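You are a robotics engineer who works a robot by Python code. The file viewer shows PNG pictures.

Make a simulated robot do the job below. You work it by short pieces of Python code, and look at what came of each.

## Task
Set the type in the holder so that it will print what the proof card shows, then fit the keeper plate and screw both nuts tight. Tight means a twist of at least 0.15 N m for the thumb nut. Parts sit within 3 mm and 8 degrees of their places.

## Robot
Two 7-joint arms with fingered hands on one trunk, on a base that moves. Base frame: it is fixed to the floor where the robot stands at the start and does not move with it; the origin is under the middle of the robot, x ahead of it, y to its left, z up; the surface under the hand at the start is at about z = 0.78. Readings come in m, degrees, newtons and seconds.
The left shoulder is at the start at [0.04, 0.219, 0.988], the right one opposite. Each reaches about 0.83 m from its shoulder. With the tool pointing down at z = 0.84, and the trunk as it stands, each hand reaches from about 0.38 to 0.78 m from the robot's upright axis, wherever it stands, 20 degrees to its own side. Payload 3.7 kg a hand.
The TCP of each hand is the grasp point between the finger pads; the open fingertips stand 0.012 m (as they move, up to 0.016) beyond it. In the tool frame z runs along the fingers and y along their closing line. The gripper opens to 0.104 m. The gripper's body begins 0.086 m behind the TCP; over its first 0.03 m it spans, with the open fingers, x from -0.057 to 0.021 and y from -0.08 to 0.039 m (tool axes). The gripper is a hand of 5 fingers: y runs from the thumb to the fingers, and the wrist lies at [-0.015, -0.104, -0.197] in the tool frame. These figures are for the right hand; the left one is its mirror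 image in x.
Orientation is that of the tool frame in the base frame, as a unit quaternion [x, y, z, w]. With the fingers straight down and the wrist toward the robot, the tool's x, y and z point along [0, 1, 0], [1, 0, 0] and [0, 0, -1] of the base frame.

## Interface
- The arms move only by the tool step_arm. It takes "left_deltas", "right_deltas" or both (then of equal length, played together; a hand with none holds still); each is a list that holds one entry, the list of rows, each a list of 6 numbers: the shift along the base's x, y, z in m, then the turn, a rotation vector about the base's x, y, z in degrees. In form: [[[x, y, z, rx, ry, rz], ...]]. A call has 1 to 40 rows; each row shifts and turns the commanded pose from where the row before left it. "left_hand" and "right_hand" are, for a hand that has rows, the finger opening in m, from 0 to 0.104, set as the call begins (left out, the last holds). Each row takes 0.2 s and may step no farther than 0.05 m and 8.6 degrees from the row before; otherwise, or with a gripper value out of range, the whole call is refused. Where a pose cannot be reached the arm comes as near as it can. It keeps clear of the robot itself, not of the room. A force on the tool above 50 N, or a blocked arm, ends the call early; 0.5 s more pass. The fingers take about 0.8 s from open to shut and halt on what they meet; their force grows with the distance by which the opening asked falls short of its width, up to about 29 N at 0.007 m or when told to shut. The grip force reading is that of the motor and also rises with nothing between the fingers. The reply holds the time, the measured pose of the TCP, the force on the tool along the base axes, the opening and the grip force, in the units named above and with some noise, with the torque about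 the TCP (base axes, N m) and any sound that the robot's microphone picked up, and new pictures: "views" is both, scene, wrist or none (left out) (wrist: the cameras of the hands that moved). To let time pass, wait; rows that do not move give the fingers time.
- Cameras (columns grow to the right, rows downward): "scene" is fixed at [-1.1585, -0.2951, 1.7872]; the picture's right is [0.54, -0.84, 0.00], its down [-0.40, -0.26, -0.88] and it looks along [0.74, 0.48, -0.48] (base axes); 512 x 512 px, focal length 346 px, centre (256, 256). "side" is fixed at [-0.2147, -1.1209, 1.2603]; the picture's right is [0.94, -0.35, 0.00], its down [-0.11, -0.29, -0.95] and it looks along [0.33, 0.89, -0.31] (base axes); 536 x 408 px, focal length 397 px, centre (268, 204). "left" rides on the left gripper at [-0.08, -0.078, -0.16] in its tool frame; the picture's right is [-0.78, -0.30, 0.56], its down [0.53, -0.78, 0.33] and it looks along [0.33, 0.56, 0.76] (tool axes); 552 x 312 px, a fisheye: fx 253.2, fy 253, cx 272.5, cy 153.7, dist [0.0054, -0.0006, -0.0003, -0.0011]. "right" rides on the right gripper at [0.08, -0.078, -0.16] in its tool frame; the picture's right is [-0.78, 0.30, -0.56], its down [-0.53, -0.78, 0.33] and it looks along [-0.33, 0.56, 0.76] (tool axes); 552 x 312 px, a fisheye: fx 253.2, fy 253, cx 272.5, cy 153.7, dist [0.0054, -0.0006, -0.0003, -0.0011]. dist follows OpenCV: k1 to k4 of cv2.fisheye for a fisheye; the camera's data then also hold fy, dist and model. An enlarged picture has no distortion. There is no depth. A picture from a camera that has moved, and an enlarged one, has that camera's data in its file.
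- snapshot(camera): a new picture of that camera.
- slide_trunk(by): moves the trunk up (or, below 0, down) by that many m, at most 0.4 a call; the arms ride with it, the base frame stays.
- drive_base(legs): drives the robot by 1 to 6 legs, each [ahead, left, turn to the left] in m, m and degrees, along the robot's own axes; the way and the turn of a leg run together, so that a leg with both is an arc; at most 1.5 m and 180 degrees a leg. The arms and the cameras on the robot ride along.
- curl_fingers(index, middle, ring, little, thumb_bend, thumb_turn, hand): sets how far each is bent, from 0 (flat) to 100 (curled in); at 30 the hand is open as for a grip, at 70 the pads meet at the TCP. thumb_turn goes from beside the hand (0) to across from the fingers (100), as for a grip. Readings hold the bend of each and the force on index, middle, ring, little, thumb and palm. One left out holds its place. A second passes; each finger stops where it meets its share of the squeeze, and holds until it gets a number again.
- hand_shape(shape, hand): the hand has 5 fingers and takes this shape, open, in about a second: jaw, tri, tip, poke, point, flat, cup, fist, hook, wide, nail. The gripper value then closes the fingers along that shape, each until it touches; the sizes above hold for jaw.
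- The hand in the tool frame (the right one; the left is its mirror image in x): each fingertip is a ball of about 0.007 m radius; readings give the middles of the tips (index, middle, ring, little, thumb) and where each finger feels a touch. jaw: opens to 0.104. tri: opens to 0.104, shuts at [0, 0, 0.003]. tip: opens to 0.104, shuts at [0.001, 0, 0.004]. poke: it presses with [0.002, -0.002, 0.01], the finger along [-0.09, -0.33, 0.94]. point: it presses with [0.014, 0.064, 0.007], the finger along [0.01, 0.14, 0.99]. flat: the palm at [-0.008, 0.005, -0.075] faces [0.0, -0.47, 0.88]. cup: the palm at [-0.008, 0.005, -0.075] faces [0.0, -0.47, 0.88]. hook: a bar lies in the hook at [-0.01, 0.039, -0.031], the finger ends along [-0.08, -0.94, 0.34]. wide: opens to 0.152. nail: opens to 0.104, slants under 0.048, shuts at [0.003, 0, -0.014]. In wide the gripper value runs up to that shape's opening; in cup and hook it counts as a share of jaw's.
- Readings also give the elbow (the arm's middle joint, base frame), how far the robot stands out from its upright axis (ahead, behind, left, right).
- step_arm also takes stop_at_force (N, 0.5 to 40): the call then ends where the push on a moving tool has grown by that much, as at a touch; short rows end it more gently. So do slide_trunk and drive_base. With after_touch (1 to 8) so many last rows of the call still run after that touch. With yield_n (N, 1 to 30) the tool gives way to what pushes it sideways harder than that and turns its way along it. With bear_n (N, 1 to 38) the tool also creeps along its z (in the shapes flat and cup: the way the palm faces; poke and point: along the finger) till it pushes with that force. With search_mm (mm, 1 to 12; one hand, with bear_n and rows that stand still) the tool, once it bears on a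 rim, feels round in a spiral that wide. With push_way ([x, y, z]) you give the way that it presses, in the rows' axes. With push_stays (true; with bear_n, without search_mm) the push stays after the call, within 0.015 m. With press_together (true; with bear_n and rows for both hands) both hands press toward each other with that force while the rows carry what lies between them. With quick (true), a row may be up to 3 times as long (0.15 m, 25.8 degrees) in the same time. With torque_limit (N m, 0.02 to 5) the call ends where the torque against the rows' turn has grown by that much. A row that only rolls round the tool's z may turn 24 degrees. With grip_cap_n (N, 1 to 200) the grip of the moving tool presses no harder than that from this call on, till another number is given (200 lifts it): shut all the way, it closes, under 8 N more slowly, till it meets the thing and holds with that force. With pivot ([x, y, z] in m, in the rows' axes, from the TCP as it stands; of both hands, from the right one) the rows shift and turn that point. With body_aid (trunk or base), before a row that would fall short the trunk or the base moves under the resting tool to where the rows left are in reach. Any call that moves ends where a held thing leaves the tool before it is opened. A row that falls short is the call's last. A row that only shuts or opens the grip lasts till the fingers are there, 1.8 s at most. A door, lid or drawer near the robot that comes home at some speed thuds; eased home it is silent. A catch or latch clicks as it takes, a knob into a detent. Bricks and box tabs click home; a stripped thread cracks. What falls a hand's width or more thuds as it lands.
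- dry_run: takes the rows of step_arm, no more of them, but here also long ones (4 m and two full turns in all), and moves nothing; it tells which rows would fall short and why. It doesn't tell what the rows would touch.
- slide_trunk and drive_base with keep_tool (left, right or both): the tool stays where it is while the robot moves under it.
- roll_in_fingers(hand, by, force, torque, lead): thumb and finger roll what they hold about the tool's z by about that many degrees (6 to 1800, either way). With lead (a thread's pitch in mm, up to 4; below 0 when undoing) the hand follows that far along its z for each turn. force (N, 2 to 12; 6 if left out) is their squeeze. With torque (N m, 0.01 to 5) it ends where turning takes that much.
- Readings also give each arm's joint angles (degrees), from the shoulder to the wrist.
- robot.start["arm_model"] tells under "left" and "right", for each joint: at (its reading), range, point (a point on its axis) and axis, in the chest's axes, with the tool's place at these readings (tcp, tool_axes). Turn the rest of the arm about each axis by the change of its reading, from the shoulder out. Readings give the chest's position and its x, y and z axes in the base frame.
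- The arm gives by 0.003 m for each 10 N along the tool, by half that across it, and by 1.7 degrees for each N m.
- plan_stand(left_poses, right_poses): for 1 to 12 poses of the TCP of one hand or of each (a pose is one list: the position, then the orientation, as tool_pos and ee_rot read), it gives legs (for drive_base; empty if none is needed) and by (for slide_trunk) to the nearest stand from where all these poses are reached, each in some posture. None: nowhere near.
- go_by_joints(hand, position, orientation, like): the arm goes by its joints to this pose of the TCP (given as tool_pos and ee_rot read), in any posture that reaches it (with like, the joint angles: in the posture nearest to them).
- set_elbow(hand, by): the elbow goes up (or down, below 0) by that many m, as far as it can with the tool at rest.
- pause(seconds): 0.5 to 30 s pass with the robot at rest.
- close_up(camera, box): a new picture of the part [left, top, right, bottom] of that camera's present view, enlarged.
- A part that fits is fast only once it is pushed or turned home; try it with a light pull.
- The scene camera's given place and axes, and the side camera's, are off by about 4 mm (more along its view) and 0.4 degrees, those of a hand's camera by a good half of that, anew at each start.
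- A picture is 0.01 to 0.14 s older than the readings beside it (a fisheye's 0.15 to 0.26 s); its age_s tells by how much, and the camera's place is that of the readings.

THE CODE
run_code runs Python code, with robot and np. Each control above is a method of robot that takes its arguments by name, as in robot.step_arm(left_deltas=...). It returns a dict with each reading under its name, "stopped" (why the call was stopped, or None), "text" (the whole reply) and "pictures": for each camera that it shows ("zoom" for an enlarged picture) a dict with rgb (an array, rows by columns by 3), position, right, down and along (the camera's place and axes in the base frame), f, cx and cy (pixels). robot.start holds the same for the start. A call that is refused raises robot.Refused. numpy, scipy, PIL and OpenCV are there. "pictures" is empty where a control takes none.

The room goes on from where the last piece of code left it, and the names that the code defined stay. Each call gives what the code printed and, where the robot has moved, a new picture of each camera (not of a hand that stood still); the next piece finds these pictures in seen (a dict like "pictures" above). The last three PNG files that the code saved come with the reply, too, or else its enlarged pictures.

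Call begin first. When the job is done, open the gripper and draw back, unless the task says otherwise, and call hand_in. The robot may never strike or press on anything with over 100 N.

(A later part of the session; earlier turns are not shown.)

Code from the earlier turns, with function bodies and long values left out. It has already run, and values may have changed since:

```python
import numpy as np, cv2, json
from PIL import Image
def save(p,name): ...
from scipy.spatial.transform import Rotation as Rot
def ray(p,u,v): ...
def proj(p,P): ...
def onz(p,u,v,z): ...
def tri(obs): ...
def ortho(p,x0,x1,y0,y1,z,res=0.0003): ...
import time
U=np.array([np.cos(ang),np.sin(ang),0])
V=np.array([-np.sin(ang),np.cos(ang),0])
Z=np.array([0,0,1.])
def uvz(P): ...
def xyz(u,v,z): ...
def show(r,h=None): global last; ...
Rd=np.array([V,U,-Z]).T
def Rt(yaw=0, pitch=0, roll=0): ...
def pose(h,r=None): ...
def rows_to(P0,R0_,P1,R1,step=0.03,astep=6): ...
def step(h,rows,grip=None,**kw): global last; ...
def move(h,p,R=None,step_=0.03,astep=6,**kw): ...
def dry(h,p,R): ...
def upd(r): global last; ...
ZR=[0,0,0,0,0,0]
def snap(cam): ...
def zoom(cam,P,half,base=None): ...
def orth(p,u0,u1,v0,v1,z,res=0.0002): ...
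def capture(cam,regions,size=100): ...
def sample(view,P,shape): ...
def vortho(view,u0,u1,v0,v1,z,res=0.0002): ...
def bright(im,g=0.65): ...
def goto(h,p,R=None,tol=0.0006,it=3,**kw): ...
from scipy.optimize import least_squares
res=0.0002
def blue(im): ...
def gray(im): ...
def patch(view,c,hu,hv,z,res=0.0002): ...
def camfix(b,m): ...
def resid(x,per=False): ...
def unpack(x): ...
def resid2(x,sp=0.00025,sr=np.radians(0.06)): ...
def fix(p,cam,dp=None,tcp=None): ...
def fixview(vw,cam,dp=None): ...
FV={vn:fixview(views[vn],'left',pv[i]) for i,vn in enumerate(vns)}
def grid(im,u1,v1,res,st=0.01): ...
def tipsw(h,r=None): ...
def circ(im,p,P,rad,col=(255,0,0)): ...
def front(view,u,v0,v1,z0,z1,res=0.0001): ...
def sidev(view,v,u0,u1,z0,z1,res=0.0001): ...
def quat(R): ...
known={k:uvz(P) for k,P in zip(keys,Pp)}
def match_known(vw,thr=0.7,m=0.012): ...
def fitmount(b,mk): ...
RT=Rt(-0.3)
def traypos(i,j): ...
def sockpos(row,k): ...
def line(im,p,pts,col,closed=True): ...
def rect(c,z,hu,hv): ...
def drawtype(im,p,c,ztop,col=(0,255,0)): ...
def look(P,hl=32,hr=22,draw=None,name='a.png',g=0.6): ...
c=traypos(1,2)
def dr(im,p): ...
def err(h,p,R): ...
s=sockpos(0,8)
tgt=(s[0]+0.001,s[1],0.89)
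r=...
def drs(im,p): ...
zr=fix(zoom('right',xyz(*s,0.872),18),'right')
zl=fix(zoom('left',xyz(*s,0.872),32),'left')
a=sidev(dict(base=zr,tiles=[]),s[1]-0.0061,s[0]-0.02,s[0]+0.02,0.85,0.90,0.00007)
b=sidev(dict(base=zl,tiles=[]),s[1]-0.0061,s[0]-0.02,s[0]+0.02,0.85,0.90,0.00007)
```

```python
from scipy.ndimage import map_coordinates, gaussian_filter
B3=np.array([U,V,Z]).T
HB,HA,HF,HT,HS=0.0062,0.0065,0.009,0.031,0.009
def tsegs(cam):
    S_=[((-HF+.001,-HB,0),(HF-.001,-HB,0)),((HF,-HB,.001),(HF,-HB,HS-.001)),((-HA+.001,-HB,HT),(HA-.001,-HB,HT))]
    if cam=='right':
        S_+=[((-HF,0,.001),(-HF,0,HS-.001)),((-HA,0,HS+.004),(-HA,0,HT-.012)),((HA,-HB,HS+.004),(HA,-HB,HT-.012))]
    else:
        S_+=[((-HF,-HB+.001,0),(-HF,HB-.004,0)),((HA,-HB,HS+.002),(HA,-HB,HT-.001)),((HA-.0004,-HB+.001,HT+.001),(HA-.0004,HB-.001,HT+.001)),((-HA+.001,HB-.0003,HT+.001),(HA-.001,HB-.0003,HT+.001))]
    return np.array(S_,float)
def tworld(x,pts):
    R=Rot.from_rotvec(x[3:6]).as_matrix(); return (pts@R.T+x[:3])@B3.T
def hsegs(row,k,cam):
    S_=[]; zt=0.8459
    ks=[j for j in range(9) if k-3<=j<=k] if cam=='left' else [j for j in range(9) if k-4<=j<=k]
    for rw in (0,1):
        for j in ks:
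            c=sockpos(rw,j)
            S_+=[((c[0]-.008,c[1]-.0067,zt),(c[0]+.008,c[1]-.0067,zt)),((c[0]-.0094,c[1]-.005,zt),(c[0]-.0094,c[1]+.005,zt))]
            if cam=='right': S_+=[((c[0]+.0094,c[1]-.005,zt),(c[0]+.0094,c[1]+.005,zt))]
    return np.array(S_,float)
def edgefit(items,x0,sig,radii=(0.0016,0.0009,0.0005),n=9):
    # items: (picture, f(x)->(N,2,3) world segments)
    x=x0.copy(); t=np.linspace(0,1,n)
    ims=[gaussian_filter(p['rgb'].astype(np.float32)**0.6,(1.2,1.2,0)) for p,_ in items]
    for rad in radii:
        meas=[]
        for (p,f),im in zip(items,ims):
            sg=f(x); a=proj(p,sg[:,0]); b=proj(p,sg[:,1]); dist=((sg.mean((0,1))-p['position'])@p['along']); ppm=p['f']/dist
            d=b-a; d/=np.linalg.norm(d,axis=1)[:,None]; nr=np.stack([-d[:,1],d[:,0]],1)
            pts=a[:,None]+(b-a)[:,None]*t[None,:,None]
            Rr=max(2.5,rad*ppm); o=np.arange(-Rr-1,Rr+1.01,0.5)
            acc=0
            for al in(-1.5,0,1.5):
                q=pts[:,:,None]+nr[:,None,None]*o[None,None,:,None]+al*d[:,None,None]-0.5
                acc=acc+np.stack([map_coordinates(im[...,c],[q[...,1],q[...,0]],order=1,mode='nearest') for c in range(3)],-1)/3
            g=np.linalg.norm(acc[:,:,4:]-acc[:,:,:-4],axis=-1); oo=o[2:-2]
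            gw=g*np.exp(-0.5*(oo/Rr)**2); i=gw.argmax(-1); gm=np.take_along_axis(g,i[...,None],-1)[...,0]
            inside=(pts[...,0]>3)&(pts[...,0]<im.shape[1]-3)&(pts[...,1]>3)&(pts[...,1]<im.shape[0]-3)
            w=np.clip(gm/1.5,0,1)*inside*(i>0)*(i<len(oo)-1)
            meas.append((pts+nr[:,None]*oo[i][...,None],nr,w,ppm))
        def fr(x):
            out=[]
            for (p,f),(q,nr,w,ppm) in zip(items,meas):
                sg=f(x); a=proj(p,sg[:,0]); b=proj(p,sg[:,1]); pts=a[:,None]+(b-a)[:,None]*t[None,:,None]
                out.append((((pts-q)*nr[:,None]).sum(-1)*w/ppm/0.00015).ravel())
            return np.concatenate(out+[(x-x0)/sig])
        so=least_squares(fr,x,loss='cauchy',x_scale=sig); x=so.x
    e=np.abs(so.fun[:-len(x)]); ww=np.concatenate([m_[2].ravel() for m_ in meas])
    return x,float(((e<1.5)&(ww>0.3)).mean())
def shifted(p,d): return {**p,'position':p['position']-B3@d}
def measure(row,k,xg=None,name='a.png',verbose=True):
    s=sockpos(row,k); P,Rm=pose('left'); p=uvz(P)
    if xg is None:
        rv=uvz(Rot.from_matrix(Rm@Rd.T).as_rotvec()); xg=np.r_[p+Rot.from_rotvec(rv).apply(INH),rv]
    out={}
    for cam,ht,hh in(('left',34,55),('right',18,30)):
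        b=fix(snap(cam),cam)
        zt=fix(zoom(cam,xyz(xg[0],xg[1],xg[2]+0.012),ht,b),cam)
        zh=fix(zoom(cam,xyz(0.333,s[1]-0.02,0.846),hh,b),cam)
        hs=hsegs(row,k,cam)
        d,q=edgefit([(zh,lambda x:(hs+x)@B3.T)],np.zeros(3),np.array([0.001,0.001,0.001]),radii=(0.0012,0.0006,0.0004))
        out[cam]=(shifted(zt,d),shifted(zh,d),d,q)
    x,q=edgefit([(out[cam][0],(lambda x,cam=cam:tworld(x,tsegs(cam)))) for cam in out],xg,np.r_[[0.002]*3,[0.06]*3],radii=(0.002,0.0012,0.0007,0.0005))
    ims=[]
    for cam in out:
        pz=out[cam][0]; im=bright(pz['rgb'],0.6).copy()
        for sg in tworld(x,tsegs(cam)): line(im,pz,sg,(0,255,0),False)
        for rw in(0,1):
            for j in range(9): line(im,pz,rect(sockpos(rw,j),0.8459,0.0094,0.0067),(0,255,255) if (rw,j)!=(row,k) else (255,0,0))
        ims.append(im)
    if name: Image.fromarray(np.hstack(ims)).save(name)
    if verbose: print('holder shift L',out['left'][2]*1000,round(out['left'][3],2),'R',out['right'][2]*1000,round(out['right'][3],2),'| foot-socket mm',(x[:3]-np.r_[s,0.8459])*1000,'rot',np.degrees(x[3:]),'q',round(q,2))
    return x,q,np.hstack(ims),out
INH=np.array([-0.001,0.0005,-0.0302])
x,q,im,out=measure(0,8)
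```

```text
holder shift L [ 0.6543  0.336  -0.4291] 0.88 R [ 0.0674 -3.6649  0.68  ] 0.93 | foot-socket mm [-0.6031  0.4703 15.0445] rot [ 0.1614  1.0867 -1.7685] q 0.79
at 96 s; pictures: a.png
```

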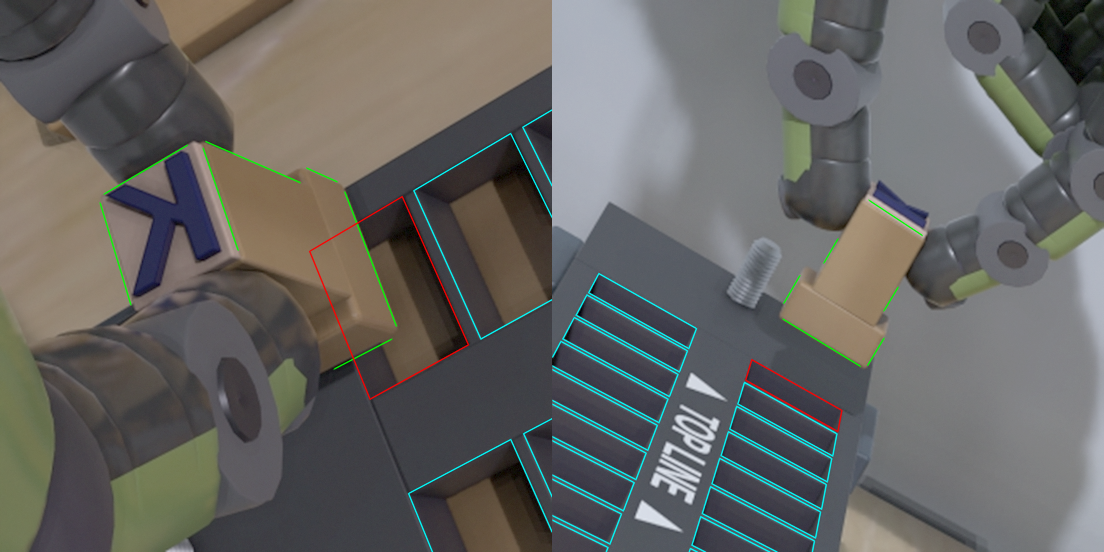

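```python
P0,R0_=pose('left'); p0=uvz(P0)
cmd=np.zeros(3)
def sm(d,rv=(0,0,0),n=1,wait=2,**kw):
    row=[float(a) for a in np.r_[B3@np.array(d),B3@np.array(rv)]/n]
    return step('left',[row]*n+[ZR]*wait,**kw)
for d in [(0,.5,0)]*4+[(0,-.5,0)]*6+[(0,.5,0)]*2+[(.5,0,0)]*3+[(-.5,0,0)]*3+[(0,0,2)]*3+[(0,0,-2)]*5:
    r=sm(np.array(d)/1000); cmd+=d; e,a=err('left',p0,R0_)
    print(cmd,np.round(e-cmd,2),np.round(a,2),r['left_joint angles'],np.round(uvz(r['chest position'])*1000,1))
```

```text
[0.  0.5 0. ] [ 1.27  0.39 -1.6 ] [-0.15 -0.07  0.  ] [60.1, 101.9, -66.2, 107.2, 88.3, -46.6, 9.5] [ -58.4   -1.5 1092.2]
[0. 1. 0.] [ 1.21  1.38 -1.4 ] [0. 0. 0.] [60.0, 102.2, -66.3, 107.1, 88.5, -46.3, 9.2] [ -58.6   -1.5 1092.2]
[0.  1.5 0. ] [1.23 1.52 0.4 ] [-0.11  0.04  0.  ] [60.1, 102.0, -66.1, 107.0, 88.6, -46.7, 9.1] [ -58.6   -1.5 1092.2]
[0. 2. 0.] [1.23 1.02 0.5 ] [-0.11  0.04  0.  ] [60.1, 102.0, -66.1, 107.0, 88.6, -46.7, 9.1] [ -58.5   -1.4 1092.2]
[0.  1.5 0. ] [1.15 1.58 0.5 ] [-0.11  0.04  0.  ] [60.1, 102.0, -66.1, 107.0, 88.6, -46.7, 9.1] [ -58.5   -1.4 1092.2]
[0. 1. 0.] [1.23 2.02 0.5 ] [-0.11  0.04  0.  ] [60.1, 102.0, -66.1, 107.0, 88.6, -46.7, 9.1] [ -58.5   -1.4 1092.2]
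[0.  0.5 0. ] [0.47 3.02 0.3 ] [-0.11  0.04  0.  ] [60.0, 102.1, -66.1, 107.2, 88.4, -46.6, 9.4] [ -58.5   -1.4 1092.2]
[0. 0. 0.] [ 0.22  1.51 -1.5 ] [-0.11  0.04  0.  ] [60.0, 102.1, -66.2, 107.4, 88.2, -46.5, 9.7] [ -58.6   -1.5 1092.2]
[ 0.  -0.5  0. ] [ 0.55  0.69 -0.7 ] [-0.21  0.08  0.  ] [60.0, 102.2, -66.1, 107.6, 88.2, -46.5, 9.7] [ -58.6   -1.5 1092.2]
[ 0. -1.  0.] [-1.61  0.79 -1.3 ] [-0.11  0.04  0.  ] [59.9, 102.2, -66.2, 107.8, 88.1, -46.4, 9.9] [ -58.5   -1.4 1092.2]
[ 0.  -0.5  0. ] [0.31 1.8  0.4 ] [-0.25 -0.03  0.  ] [60.0, 102.1, -66.0, 107.4, 88.2, -46.6, 9.7] [ -58.4   -1.5 1092.2]
[0. 0. 0.] [ 0.19  0.23 -1.4 ] [-0.21  0.08  0.  ] [59.9, 102.1, -66.1, 107.2, 88.4, -46.5, 9.4] [ -58.5   -1.4 1092.2]
[0.5 0.  0. ] [-0.38  0.29 -1.4 ] [-0.11  0.04  0.  ] [59.9, 102.1, -66.1, 107.2, 88.4, -46.5, 9.4] [ -58.5   -1.4 1092.2]
[1. 0. 0.] [ 0.8   2.14 -0.4 ] [-0.21  0.08  0.  ] [59.9, 101.8, -66.0, 107.0, 88.3, -46.6, 9.5] [ -58.5   -1.4 1092.2]
[1.5 0.  0. ] [ 0.15  2.27 -0.1 ] [-0.11  0.04  0.15] [59.9, 101.8, -66.0, 107.0, 88.3, -46.7, 9.4] [ -58.5   -1.4 1092.2]
[1. 0. 0.] [-0.05  1.29  0.  ] [-0.15 -0.07  0.  ] [59.9, 101.9, -66.0, 107.2, 88.2, -46.6, 9.6] [ -58.5   -1.4 1092.2]
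[0.5 0.  0. ] [0.08 1.47 0.4 ] [-0.07  0.15  0.  ] [59.9, 101.9, -65.9, 107.2, 88.3, -46.7, 9.6] [ -58.6   -1.5 1092.2]
[0. 0. 0.] [0.37 0.6  0.7 ] [-0.21  0.08  0.  ] [59.9, 102.2, -66.1, 107.4, 88.4, -46.4, 9.5] [ -58.6   -1.5 1092.2]
[0. 0. 2.] [-0.8   1.07  0.  ] [-0.21  0.08  0.  ] [59.9, 102.3, -65.9, 107.6, 88.4, -46.7, 9.7] [ -58.6   -1.5 1092.2]
[0. 0. 4.] [ 0.01  0.64 -0.6 ] [-0.21  0.08  0.  ] [60.1, 102.2, -65.5, 107.4, 88.6, -47.2, 9.5] [ -58.5   -1.4 1092.2]
[0. 0. 6.] [-0.79  0.92  0.2 ] [-0.21  0.08  0.  ] [60.2, 102.3, -65.2, 107.4, 88.8, -47.6, 9.3] [ -58.6   -1.5 1092.2]
[0. 0. 4.] [ 0.89  1.99 -0.7 ] [-0.21  0.08  0.  ] [60.0, 102.0, -65.4, 107.2, 88.6, -47.2, 9.4] [ -58.4   -1.5 1092.2]
[0. 0. 2.] [-0.29  0.9  -1.4 ] [-0.15 -0.07  0.  ] [59.8, 102.3, -65.8, 107.4, 88.5, -46.6, 9.4] [ -58.6   -1.5 1092.2]
[0. 0. 0.] [ 0.38  1.38 -1.4 ] [-0.15 -0.07  0.  ] [59.7, 102.1, -65.9, 107.3, 88.4, -46.4, 9.5] [ -58.5   -1.4 1092.2]
[ 0.  0. -2.] [-0.15  2.47  0.3 ] [-0.15 -0.07  0.  ] [59.5, 102.1, -66.1, 107.3, 88.3, -46.1, 9.5] [ -58.5   -1.4 1092.2]
[ 0.  0. -4.] [ 0.15 -0.13 -1.5 ] [-0.15 -0.07  0.  ] [59.4, 102.0, -66.4, 107.5, 87.8, -45.7, 10.0] [ -58.6   -1.5 1092.2]
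at 115 s; pictures: scene, left, side
```

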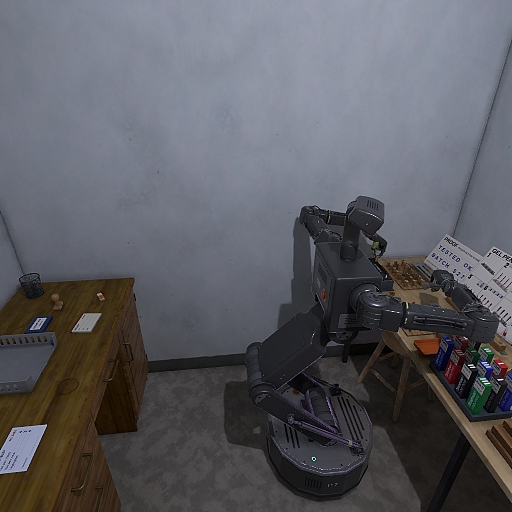

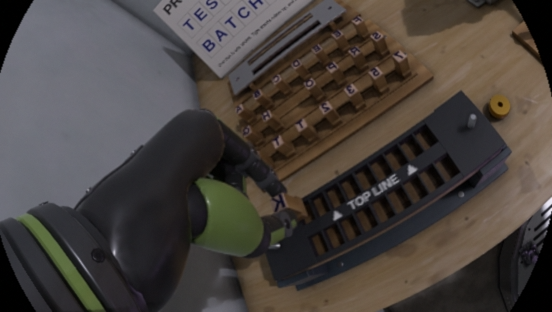

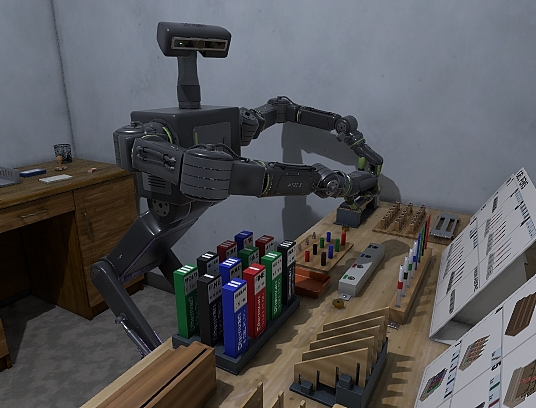

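```python
def reg_right(zh,m=0.006):
    vw=dict(base=zh,tiles=[]); got=[]
    for key in('a1','a2','TO','LI','NE'):
        c=known[key]; T=cv2.GaussianBlur(gray(patch(FV['A'],c,0.005,0.007,c[2])),(0,0),2)
        I=gray(patch(vw,c,0.005+m,0.007+m,c[2])); M=cv2.matchTemplate(I,T,cv2.TM_CCOEFF_NORMED); _,mx,_,(x_,y_)=cv2.minMaxLoc(M)
        if mx>0.8:
            du,dv=m-y_*res,m-x_*res; o=uvz(zh['position']); w=c-o
            got.append((du-dv*w[0]/w[1],0,-dv*w[2]/w[1]))
    if not got: return np.zeros(3),0
    return np.median(got,0),len(got)/5
def measure(row,k,xg=None,name='a.png',verbose=True):
    s=sockpos(row,k); P,Rm=pose('left'); p=uvz(P)
    if xg is None:
        rv=uvz(Rot.from_matrix(Rm@Rd.T).as_rotvec()); xg=np.r_[p+Rot.from_rotvec(rv).apply(INH),rv]
    out={}
    for cam,ht in(('left',34),('right',18)):
        b=fix(snap(cam),cam)
        zt=fix(zoom(cam,xyz(xg[0],xg[1],xg[2]+0.012),ht,b),cam)
        if cam=='left':
            zh=fix(zoom(cam,xyz(0.333,s[1]-0.02,0.846),55,b),cam); hs=hsegs(row,k,cam)
            d,q=edgefit([(zh,lambda x:(hs+x)@B3.T)],np.zeros(3),np.array([0.0005,0.0005,0.0005]),radii=(0.0012,0.0006,0.0004))
        else:
            zh=fix(zoom(cam,xyz(0.333,0.435,0.846),22,b),cam); d,q=reg_right(zh)
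        out[cam]=(shifted(zt,d),shifted(zh,d),d,q)
    x,q=edgefit([(out[cam][0],(lambda x,cam=cam:tworld(x,tsegs(cam)))) for cam in out],xg,np.r_[[0.002]*3,[0.06]*3],radii=(0.002,0.0012,0.0007,0.0005))
    ims=[]
    for cam in out:
        pz=out[cam][0]; im=bright(pz['rgb'],0.6).copy()
        for sg in tworld(x,tsegs(cam)): line(im,pz,sg,(0,255,0),False)
        line(im,pz,rect(s,0.8459,0.0095,0.0067),(255,0,0))
        ims.append(im)
    if name: Image.fromarray(np.hstack(ims)).save(name)
    if verbose: print('shift L',np.round(out['left'][2]*1000,1),round(out['left'][3],2),'R',np.round(out['right'][2]*1000,1),out['right'][3],'| foot-socket',np.round((x[:3]-np.r_[s,0.8459])*1000,2),'rot',np.round(np.degrees(x[3:]),1),'q',round(q,2))
    global HELD
    Rq=B3.T@Rm; HELD=(Rq.T@(x[:3]-p),Rq.T@Rot.from_rotvec(x[3:]).as_matrix())
    return x,q,np.hstack(ims),out
def footnow():
    P,Rm=pose('left'); Rq=B3.T@Rm
    return np.r_[uvz(P)+Rq@HELD[0],Rot.from_matrix(Rq@HELD[1]).as_rotvec()]
RDES=Rot.from_rotvec([0,0,np.radians(-0.35)])
def correct(target,gain=1.0,rot=False,**kw):
    x=footnow(); p=uvz(pose('left')[0]); d=(np.array(target)-x[:3])*gain; rv=np.zeros(3)
    if rot:
        dR=RDES*Rot.from_rotvec(x[3:]).inv(); rv=np.degrees(dR.as_rotvec()); d=d+dR.apply(p-x[:3])-(p-x[:3])
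    n=int(max(1,np.ceil(np.linalg.norm(d)/0.004),np.ceil(np.linalg.norm(rv)/3)))
    return sm(d,rv,n=n,**kw)
x,q,im1,out=measure(0,8,name=None)
correct(np.r_[s,0.8459+0.004],rot=True); upd(robot.pause(seconds=0.5))
x,q,im2,out=measure(0,8,xg=footnow(),name=None)
Image.fromarray(np.vstack([im1,im2])).save('a.png')
```

```text
shift L [ 0.7 -0.4 -0.9] 0.88 R [-0.2  0.   0. ] 1.0 | foot-socket [1.4  0.97 9.53] rot [ 0.3  1.2 -1.3] q 0.9
shift L [-0.1  1.3 -0.2] 0.58 R [ 0.   0.  -0.1] 1.0 | foot-socket [-0.74 -0.26  5.31] rot [-3.   1.6 -0.5] q 0.58
at 117 s; pictures: scene, left, side, a.png
```

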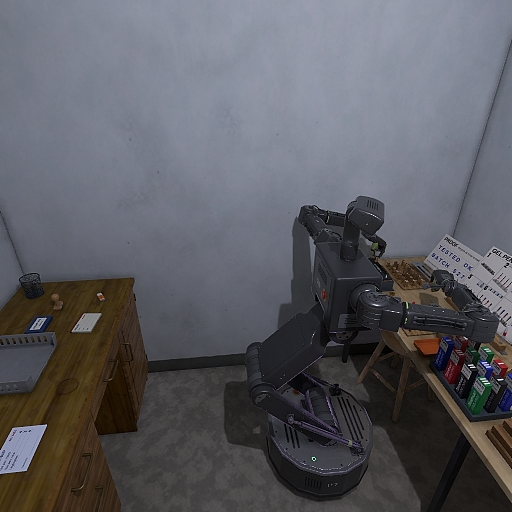

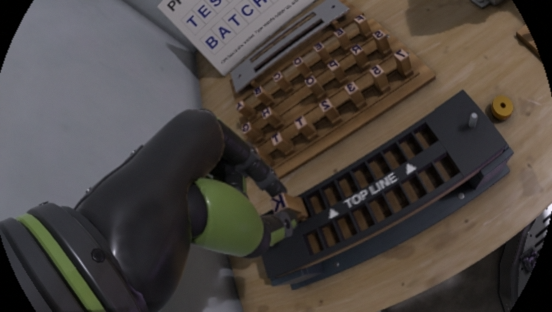

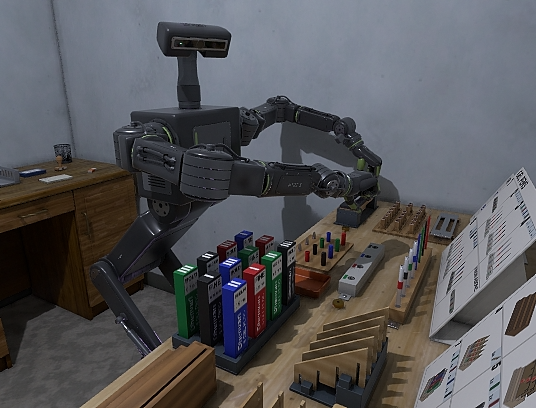

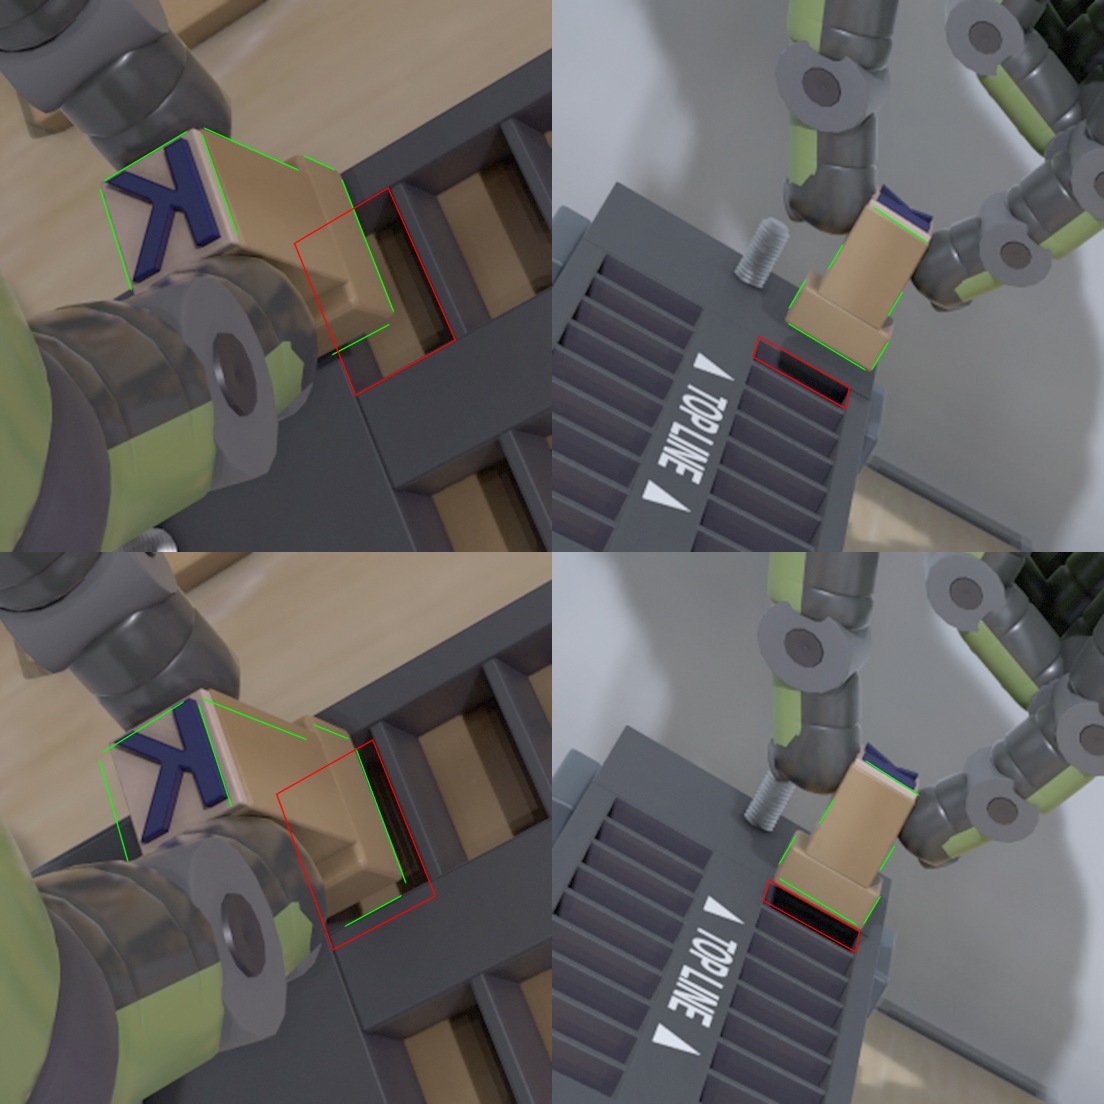

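```python
def brown(im): im=im.astype(np.float32); return (im[...,0]-im[...,2])/(im.sum(-1)+25)
def reg_left(zh,row,k,m=0.0028):
    ch=np.clip(gaussian_filter(brown(zh['rgb']),1.0),-0.03,0.06)
    def at(P): q=proj(zh,P.reshape(-1,3)@B3.T)-0.5; return map_coordinates(ch,[q[:,1],q[:,0]],order=1,mode='constant',cval=np.nan).reshape(P.shape[:-1])
    socks=[(rw,j) for rw in((0,1) if row==0 else (1,)) for j in range(max(0,k-3),k+1)]
    if len(socks)>2: socks=[x for x in socks if x!=(row,k)]
    o=np.arange(-m,m,0.00005); e=0.0003; res_=[]
    for ax in(1,0):
        pts=[]
        for rw,j in socks:
            c=sockpos(rw,j)
            if ax==1: pts+=[(c[0]+a,c[1]-0.0067,0.8459) for a in np.linspace(-0.0075,0.002,10)]
            else: pts+=[(c[0]-0.0095,c[1]+res_[0]+a,0.8459) for a in np.linspace(-0.0055,0.001,10)]
        pts=np.array(pts); n=np.eye(3)[ax]
        P=pts[None]+o[:,None,None]*n
        g=np.nanmean(at(P+e*n)-at(P-e*n),1); gs=np.where(g>0.7*g.max(),g-0.7*g.max(),0)*(np.abs(o-o[g.argmax()])<0.0006)
        res_.append((gs*o).sum()/gs.sum()); res_.append(g.max())
    return np.array([res_[2],res_[0],0]),min(res_[1],res_[3])/0.09
DL=np.zeros(3); HELD=None
def footnow():
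    P,Rm=pose('left'); Rq=B3.T@Rm
    return np.r_[uvz(P)-DL+Rq@HELD[0],Rot.from_matrix(Rq@HELD[1]).as_rotvec()]
def nominal_held():
    global HELD
    Rq=B3.T@Rd; HELD=(Rq.T@INH,Rq.T)
def measure(row,k,name='a.png',verbose=True,multi=True):
    global HELD,DL
    s=sockpos(row,k); P,Rm=pose('left'); p=uvz(P); xg=footnow(); out={}
    for cam,ht in(('left',34),('right',18)):
        b=fix(snap(cam),cam)
        zt=fix(zoom(cam,xyz(xg[0],xg[1],xg[2]+0.012),ht,b),cam)
        if cam=='left':
            zh=fix(zoom(cam,xyz(0.333 if row==0 else 0.32,s[1]-0.02,0.846),50,b),cam); d,q=reg_left(zh,row,k)
        else:
            zh=fix(zoom(cam,xyz(0.333,0.435,0.846),22,b),cam); d,q=reg_right(zh)
        out[cam]=(shifted(zt,d),shifted(zh,d),d,q)
    DL=out['left'][2].copy(); xg=footnow()
    items=[(out[cam][0],(lambda x,cam=cam:tworld(x,tsegs(cam)))) for cam in out]
    best=None; w=uvz(out['left'][0]['position'])-xg[:3]; w/=w[2]
    starts=[np.zeros(6),np.r_[w*0.0012,0,0,0],np.r_[-w*0.0012,0,0,0]]+[np.r_[0,a*0.0012,0,0,0,0] for a in(1,-1)]+[np.r_[a*0.0012,0,0,0,0,0] for a in(1,-1)]+[np.r_[0,a*0.0015,0,a*0.06,0,0] for a in(1,-1)]+[np.r_[a*0.0015,0,0,0,-a*0.06,0] for a in(1,-1)]
    for dx in starts:
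        x,q=edgefit(items,xg+dx,np.r_[[0.002]*3,[0.06]*3],radii=(0.0018,0.001,0.0006,0.0004))
        if best is None or q>best[1]: best=(x,q)
        if best[1]>0.86: break
    x,q=best; ims=[]
    for cam in out:
        pz=out[cam][0]; im=bright(pz['rgb'],0.6).copy()
        for sg in tworld(x,tsegs(cam)): line(im,pz,sg,(0,255,0),False)
        line(im,pz,rect(s,0.8459,0.0095,0.0067),(255,0,0))
        if k>0: line(im,pz,rect(sockpos(row,k-1),0.8459,0.0095,0.0067),(0,255,255))
        ims.append(im)
    if name: Image.fromarray(np.hstack(ims)).save(name)
    if verbose: print('dL',np.round(DL*1000,1),round(out['left'][3],2),'dR',np.round(out['right'][2]*1000,1),out['right'][3],'| foot',np.round((x[:3]-np.r_[s,0.8459])*1000,2),'rot',np.round(np.degrees(x[3:]),1),'q',round(q,2))
    Rq=B3.T@Rm; HELD=(Rq.T@(x[:3]-(p-DL)),Rq.T@Rot.from_rotvec(x[3:]).as_matrix())
    return x,q,np.hstack(ims),out
nominal_held(); t0=time.time()
x,q,im,out=measure(0,8); print(time.time()-t0)
```

```text
dL [1.4 1.2 0. ] 0.89 dR [ 0.   0.  -0.1] 1.0 | foot [-0.68  0.3   4.13] rot [-0.1  0.2 -0.1] q 0.91
7.102673768997192
at 117 s; pictures: a.png
```

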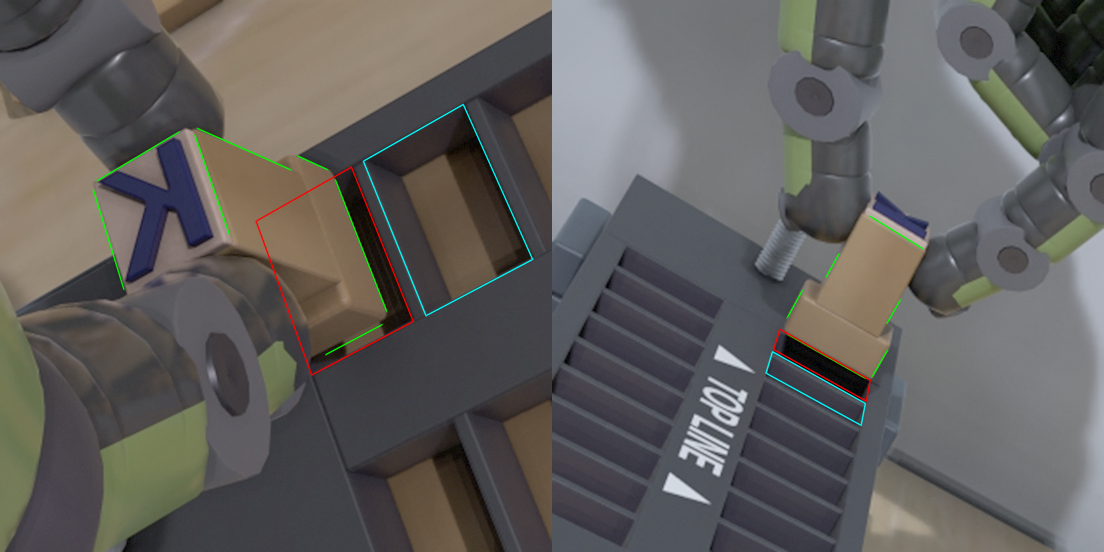

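```python
correct(np.r_[s,0.8459+0.0015],gain=0.8); upd(robot.pause(seconds=0.5))
x,q,im1,out=measure(0,8,name=None)
e=np.r_[s,0]-x[:3]; 
r=sm((e[0]*0.7,e[1]*0.7,-0.006),n=10,wait=0,stop_at_force=2); show(r,'left')
r=upd(robot.pause(seconds=0.6)); print('F',uvz(r['left_mean force']),r['left_fingertips'][0],r['left_fingertips'][4])
x,q,im2,out=measure(0,8,name=None)
Image.fromarray(np.vstack([im1,im2])).save('a.png')
```

```text
dL [-0.4 -0.2  0. ] 0.9 dR [ 0.   0.  -0.1] 1.0 | foot [ 1.27 -0.9   1.49] rot [-3.  -0.1 -0.4] q 0.74
STOPPED: stopped in row 8 (left hand): the force on the tool changed by as much as was asked; the commanded pose now lies on the row's line, as far along as the tool got
t 120.0 stopped stopped in row 8 (left hand): the force on the tool changed by as much as was asked; the commanded pose now lies on the row's line, as far along as the tool got
left uvz [0.3478 0.4954 0.8757] q [0.938, 0.347, 0.0, 0.007] F [0.3091 0.5239 2.3   ] w 0.0088 g 6.1 elbow [-0.0476  0.5291  1.1242] J [58.3, 103.0, -68.2, 108.8, 85.8, -41.9, 12.8]
F [ 0.6045 -0.3375  0.8   ] [-0.0019, 0.0109, 0.0038] [0.0003, -0.0124, 0.0027]
dL [-0.1 -0.2  0. ] 0.9 dR [0. 0. 0.] 1.0 | foot [-0.18 -0.43 -0.46] rot [-3.1 -0.8 -0.4] q 0.79
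at 121 s; pictures: scene, left, side, a.png
```

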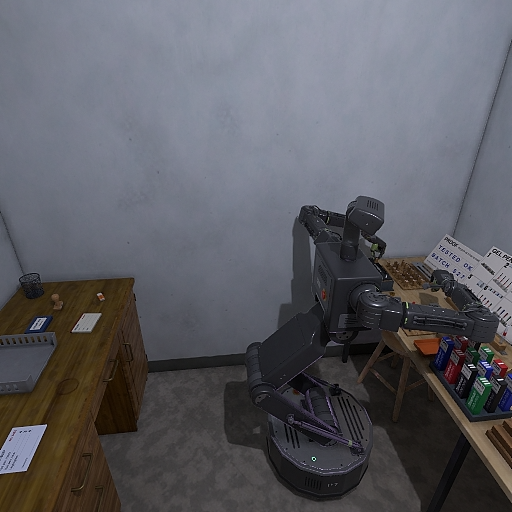

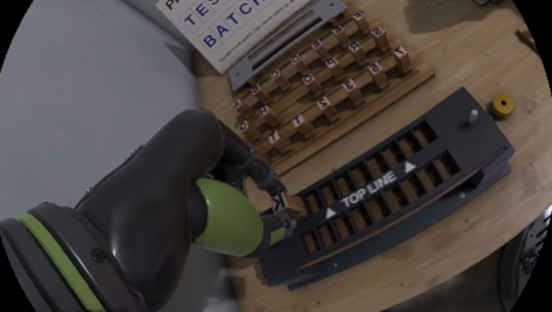

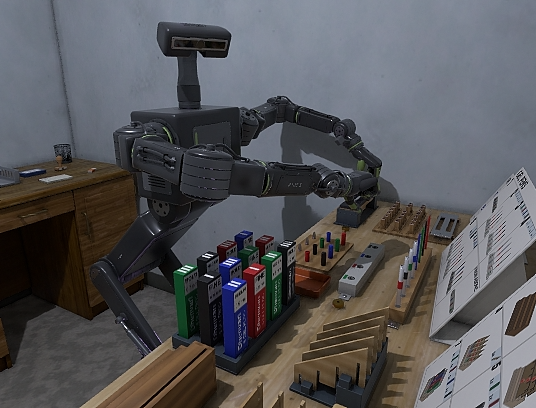

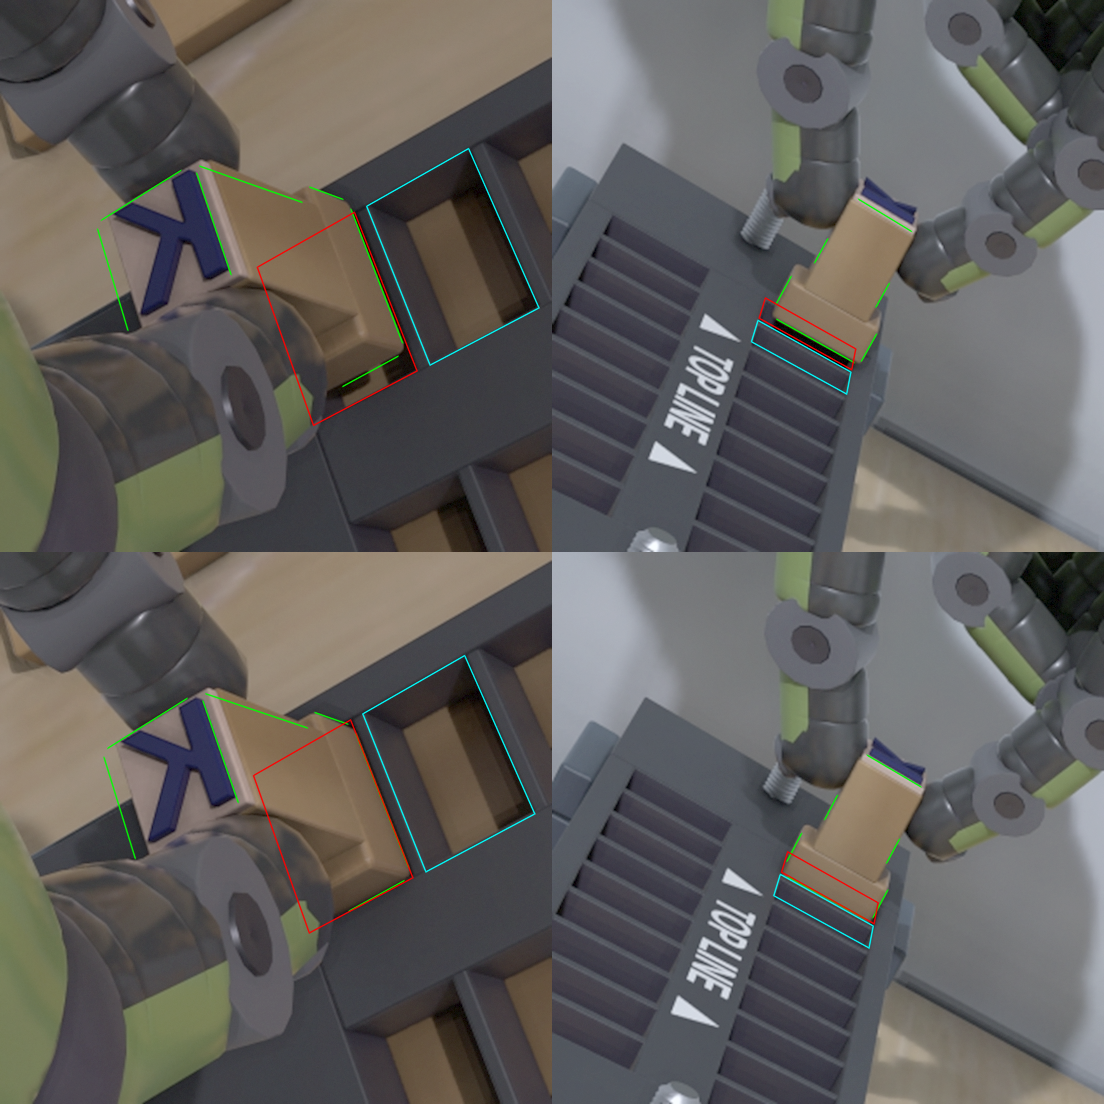

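```python
def edgefit(items,x0,sig,radii=(0.0016,0.0009,0.0005),n=9):
    # items: (picture, f(x)->(N,2,3) world segments, pol or None); pol[i]=(rgb weights or None, image direction) 
    x=x0.copy(); t=np.linspace(0,1,n)
    for it in items:
        if '_g' not in it[0]: it[0]['_g']=gaussian_filter(it[0]['rgb'].astype(np.float32)**0.6,(1.2,1.2,0))
    for rad in radii:
        meas=[]
        for it in items:
            p,f=it[:2]; im=p['_g']; pol=it[2] if len(it)>2 else None
            sg=f(x); a=proj(p,sg[:,0]); b=proj(p,sg[:,1]); dist=((sg.mean((0,1))-p['position'])@p['along']); ppm=p['f']/dist
            d=b-a; d/=np.linalg.norm(d,axis=1)[:,None]; nr=np.stack([-d[:,1],d[:,0]],1)
            pts=a[:,None]+(b-a)[:,None]*t[None,:,None]
            Rr=max(2.5,rad*ppm); o=np.arange(-Rr-1,Rr+1.01,0.5)
            acc=0
            for al in(-1.5,0,1.5):
                q=pts[:,:,None]+nr[:,None,None]*o[None,None,:,None]+al*d[:,None,None]-0.5
                acc=acc+np.stack([map_coordinates(im[...,c],[q[...,1],q[...,0]],order=1,mode='nearest') for c in range(3)],-1)/3
            dg=acc[:,:,4:]-acc[:,:,:-4]; g=np.linalg.norm(dg,axis=-1); oo=o[2:-2]
            # ignore edges of the blue letter
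            bl=(acc[...,2]-acc[...,0])/acc.sum(-1); isb=(bl[:,:,4:]>0.07)|(bl[:,:,:-4]>0.07)|(bl[:,:,2:-2]>0.07)
            if pol:
                for i_,(wts,way) in pol.items():
                    mid=sg[i_].mean(0); dd=proj(p,mid+B3@np.array(way)*0.001)[0]-proj(p,mid)[0]
                    g[i_]=np.clip(np.sign(dd@nr[i_])*(dg[i_]@np.array(wts)),0,None)
                g[isb]=0
            g=np.minimum(g,2.5+0.2*g)
            gw=g*np.exp(-0.5*(oo/Rr)**2); i=gw.argmax(-1); gm=np.take_along_axis(g,i[...,None],-1)[...,0]
            inside=(pts[...,0]>3)&(pts[...,0]<im.shape[1]-3)&(pts[...,1]>3)&(pts[...,1]<im.shape[0]-3)
            w=np.clip(gm/1.5,0,1)*inside*(i>0)*(i<len(oo)-1)
            meas.append((pts+nr[:,None]*oo[i][...,None],nr,w,ppm))
        def fr(x):
            out=[]
            for it,(q,nr,w,ppm) in zip(items,meas):
                p,f=it[:2]
                sg=f(x); a=proj(p,sg[:,0]); b=proj(p,sg[:,1]); pts=a[:,None]+(b-a)[:,None]*t[None,:,None]
                out.append((((pts-q)*nr[:,None]).sum(-1)*w/ppm/0.00015).ravel())
            return np.concatenate(out+[(x-x0)/sig])
        so=least_squares(fr,x,loss='cauchy',x_scale=sig); x=so.x
    e=np.abs(so.fun[:-len(x)]); ww=np.concatenate([m_[2].ravel() for m_ in meas])
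    return x,float(((e<1.5)&(ww>0.3)).mean())
POL={'left':{0:((1.2,0,-0.4),(0,0,1)),2:((0,0.3,1.2),(0,0,1))},'right':{0:((1.2,0,-0.4),(0,0,1)),2:((0,0.3,1.2),(0,0,1))}}
import inspect
def fit_type(pics,xg):
    items=[(pics[cam],(lambda x,cam=cam:tworld(x,tsegs(cam))),POL[cam]) for cam in pics]
    best=None; w=uvz(pics['left']['position'])-xg[:3]; w/=w[2]
    starts=[np.zeros(6),np.r_[w*0.0012,0,0,0],np.r_[-w*0.0012,0,0,0]]+[np.r_[0,a*0.0012,0,0,0,0] for a in(1,-1)]+[np.r_[a*0.0012,0,0,0,0,0] for a in(1,-1)]+[np.r_[0,a*0.0015,0,a*0.06,0,0] for a in(1,-1)]+[np.r_[0,0,0,a*0.06,0,0] for a in(1,-1)]+[np.r_[a*0.0015,0,0,0,-a*0.06,0] for a in(1,-1)]
    for dx in starts:
        x,q=edgefit(items,xg+dx,np.r_[[0.002]*3,[0.06]*3],radii=(0.0018,0.001,0.0006,0.0004))
        if best is None or q>best[1]: best=(x,q)
        if best[1]>0.86: break
    return best
def measure(row,k,name='a.png',verbose=True):
    global HELD,DL
    s=sockpos(row,k); P,Rm=pose('left'); p=uvz(P); xg=footnow(); out={}
    for cam,ht in(('left',34),('right',18)):
        b=fix(snap(cam),cam)
        zt=fix(zoom(cam,xyz(xg[0],xg[1],xg[2]+0.012),ht,b),cam)
        if cam=='left':
            zh=fix(zoom(cam,xyz(0.333 if row==0 else 0.32,s[1]-0.02,0.846),50,b),cam); d,q=reg_left(zh,row,k)
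        else:
            zh=fix(zoom(cam,xyz(0.333,0.435,0.846),22,b),cam); d,q=reg_right(zh)
        out[cam]=(shifted(zt,d),shifted(zh,d),d,q)
    DL=out['left'][2].copy(); xg=footnow()
    x,q=fit_type({c_:out[c_][0] for c_ in out},xg); ims=[]
    for cam in out:
        pz=out[cam][0]; im=bright(pz['rgb'],0.6).copy()
        for sg in tworld(x,tsegs(cam)): line(im,pz,sg,(0,255,0),False)
        line(im,pz,rect(s,0.8459,0.0095,0.0067),(255,0,0))
        if k>0: line(im,pz,rect(sockpos(row,k-1),0.8459,0.0095,0.0067),(0,255,255))
        ims.append(im)
    if name: Image.fromarray(np.hstack(ims)).save(name)
    if verbose: print('dL',np.round(DL*1000,1),round(out['left'][3],2),'dR',np.round(out['right'][2]*1000,1),out['right'][3],'| foot',np.round((x[:3]-np.r_[s,0.8459])*1000,2),'rot',np.round(np.degrees(x[3:]),1),'q',round(q,2))
    Rq=B3.T@Rm; HELD=(Rq.T@(x[:3]-(p-DL)),Rq.T@Rot.from_rotvec(x[3:]).as_matrix())
    return x,q,np.hstack(ims),out
x,q,im1,out=measure(0,8,name=None)
r=sm((0,0.0004,-0.005),n=10,wait=0,stop_at_force=3); show(r,'left')
r=upd(robot.pause(seconds=0.6)); print('F',uvz(r['left_mean force']),r['left_fingertips'][0],r['left_fingertips'][4])
x,q,im2,out=measure(0,8,name=None)
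Image.fromarray(np.vstack([im1,im2])).save('a.png')
```

```text
dL [-0.1 -0.2  0. ] 0.9 dR [0. 0. 0.] 1.0 | foot [-0.3  -0.17 -0.91] rot [ 0.1 -0.5  0. ] q 0.91
t 122.8 stopped None
left uvz [0.3473 0.4953 0.8698] q [0.938, 0.347, 0.0, 0.007] F [ 0.5116 -0.1682 -0.4   ] w 0.0089 g 6.0 elbow [-0.0481  0.5294  1.1267] J [57.9, 102.7, -68.7, 108.5, 85.3, -41.1, 13.0]
F [ 0.2244  0.1119 -0.01  ] [-0.0019, 0.0109, 0.0038] [0.0003, -0.0124, 0.0027]
dL [0.6 0.6 0. ] 0.9 dR [0. 0. 0.] 1.0 | foot [-0.21  0.77 -6.26] rot [ 0.1 -0.2 -0.7] q 0.68
at 123 s; pictures: scene, left, side, a.png
```

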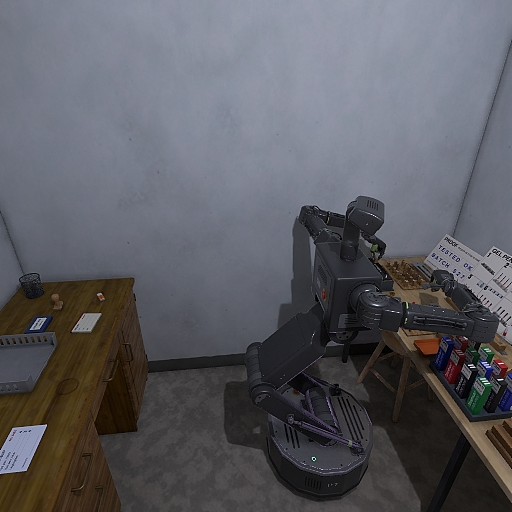

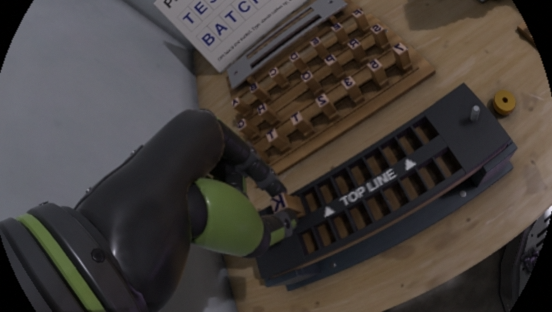

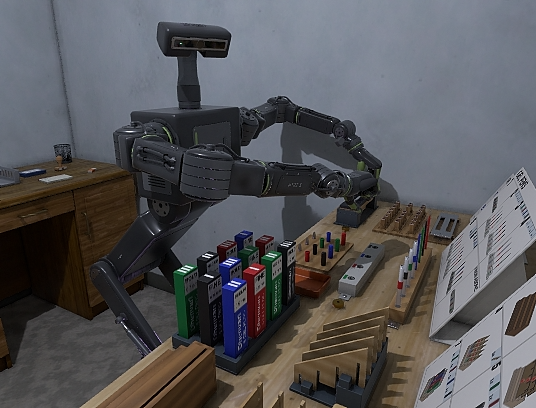

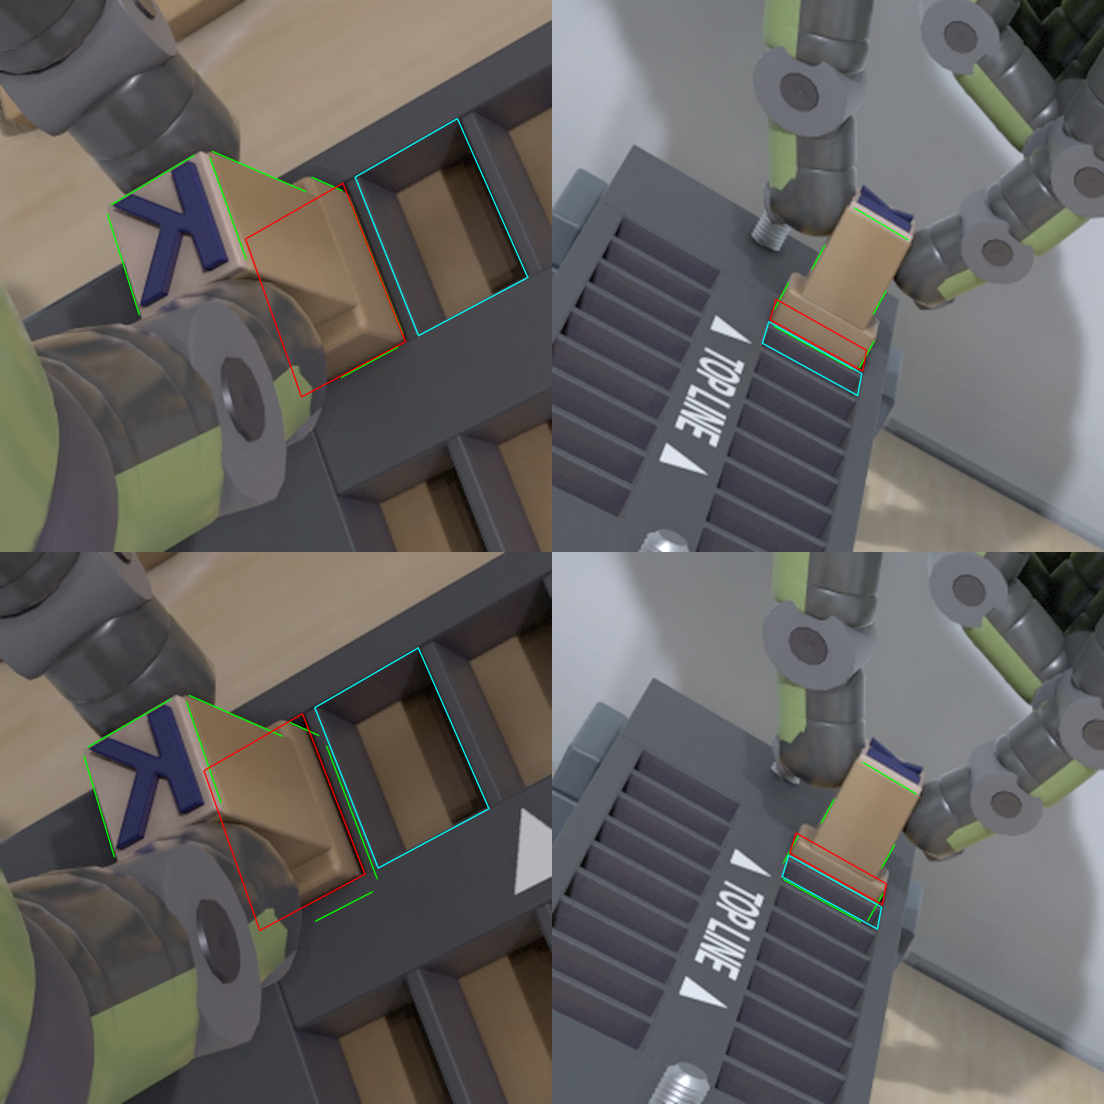

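```python
r=sm((0,-0.0003,-0.005),n=10,wait=0,stop_at_force=2.5); show(r,'left')
r=upd(robot.pause(seconds=0.5)); print('F',uvz(r['left_mean force']),(footnow()[2]-0.8459)*1000)
r=step('left',[ZR]*3,grip=0.016); print(r['left_gripper_width'],r['left_fingertips'][0],r['left_fingertips'][4],r['left_finger forces'])
ps=look(xyz(*s,0.86),hl=34,hr=18,name='a.png')
r=sm((0,0,0.012),n=4,wait=0); r=sm((0,0,0.025),n=2,wait=2); show(r,'left')
def dr(im,p): line(im,p,rect(s,0.8459-0.009+0.032,0.0061,0.0061),(0,255,0))
ps=look(xyz(*s,0.86),hl=34,hr=18,name='b.png',draw=dr)
```

```text
STOPPED: stopped in row 10 (left hand): the force on the tool changed by as much as was asked; the commanded pose now lies on the row's line, as far along as the tool got
t 126.8 stopped stopped in row 10 (left hand): the force on the tool changed by as much as was asked; the commanded pose now lies on the row's line, as far along as the tool got
left uvz [0.3484 0.495  0.8667] q [0.938, 0.347, 0.0, 0.008] F [ 1.6756 -0.4922  2.1   ] w 0.0102 g 5.7 elbow [-0.0461  0.5297  1.1275] J [57.5, 102.6, -69.3, 108.5, 84.9, -40.1, 13.2]
F [ 1.3094 -0.1197  1.49  ] -9.36338897919542
0.0154 [-0.0006, 0.0153, 0.004] [0.0003, -0.0158, 0.0032] [0.1, 0.1, 0.0, 0.1, 0.0, 0.1]
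t 130.8 stopped None
left uvz [0.3476 0.4926 0.9022] q [0.938, 0.347, 0.0, 0.007] F [-0.2571 -0.3064 -0.2   ] w 0.0155 g 0.0 elbow [-0.0518  0.5285  1.1272] J [59.4, 103.5, -64.3, 109.1, 87.9, -46.6, 12.0]
at 131 s; pictures: scene, left, side, a.png, b.png
```

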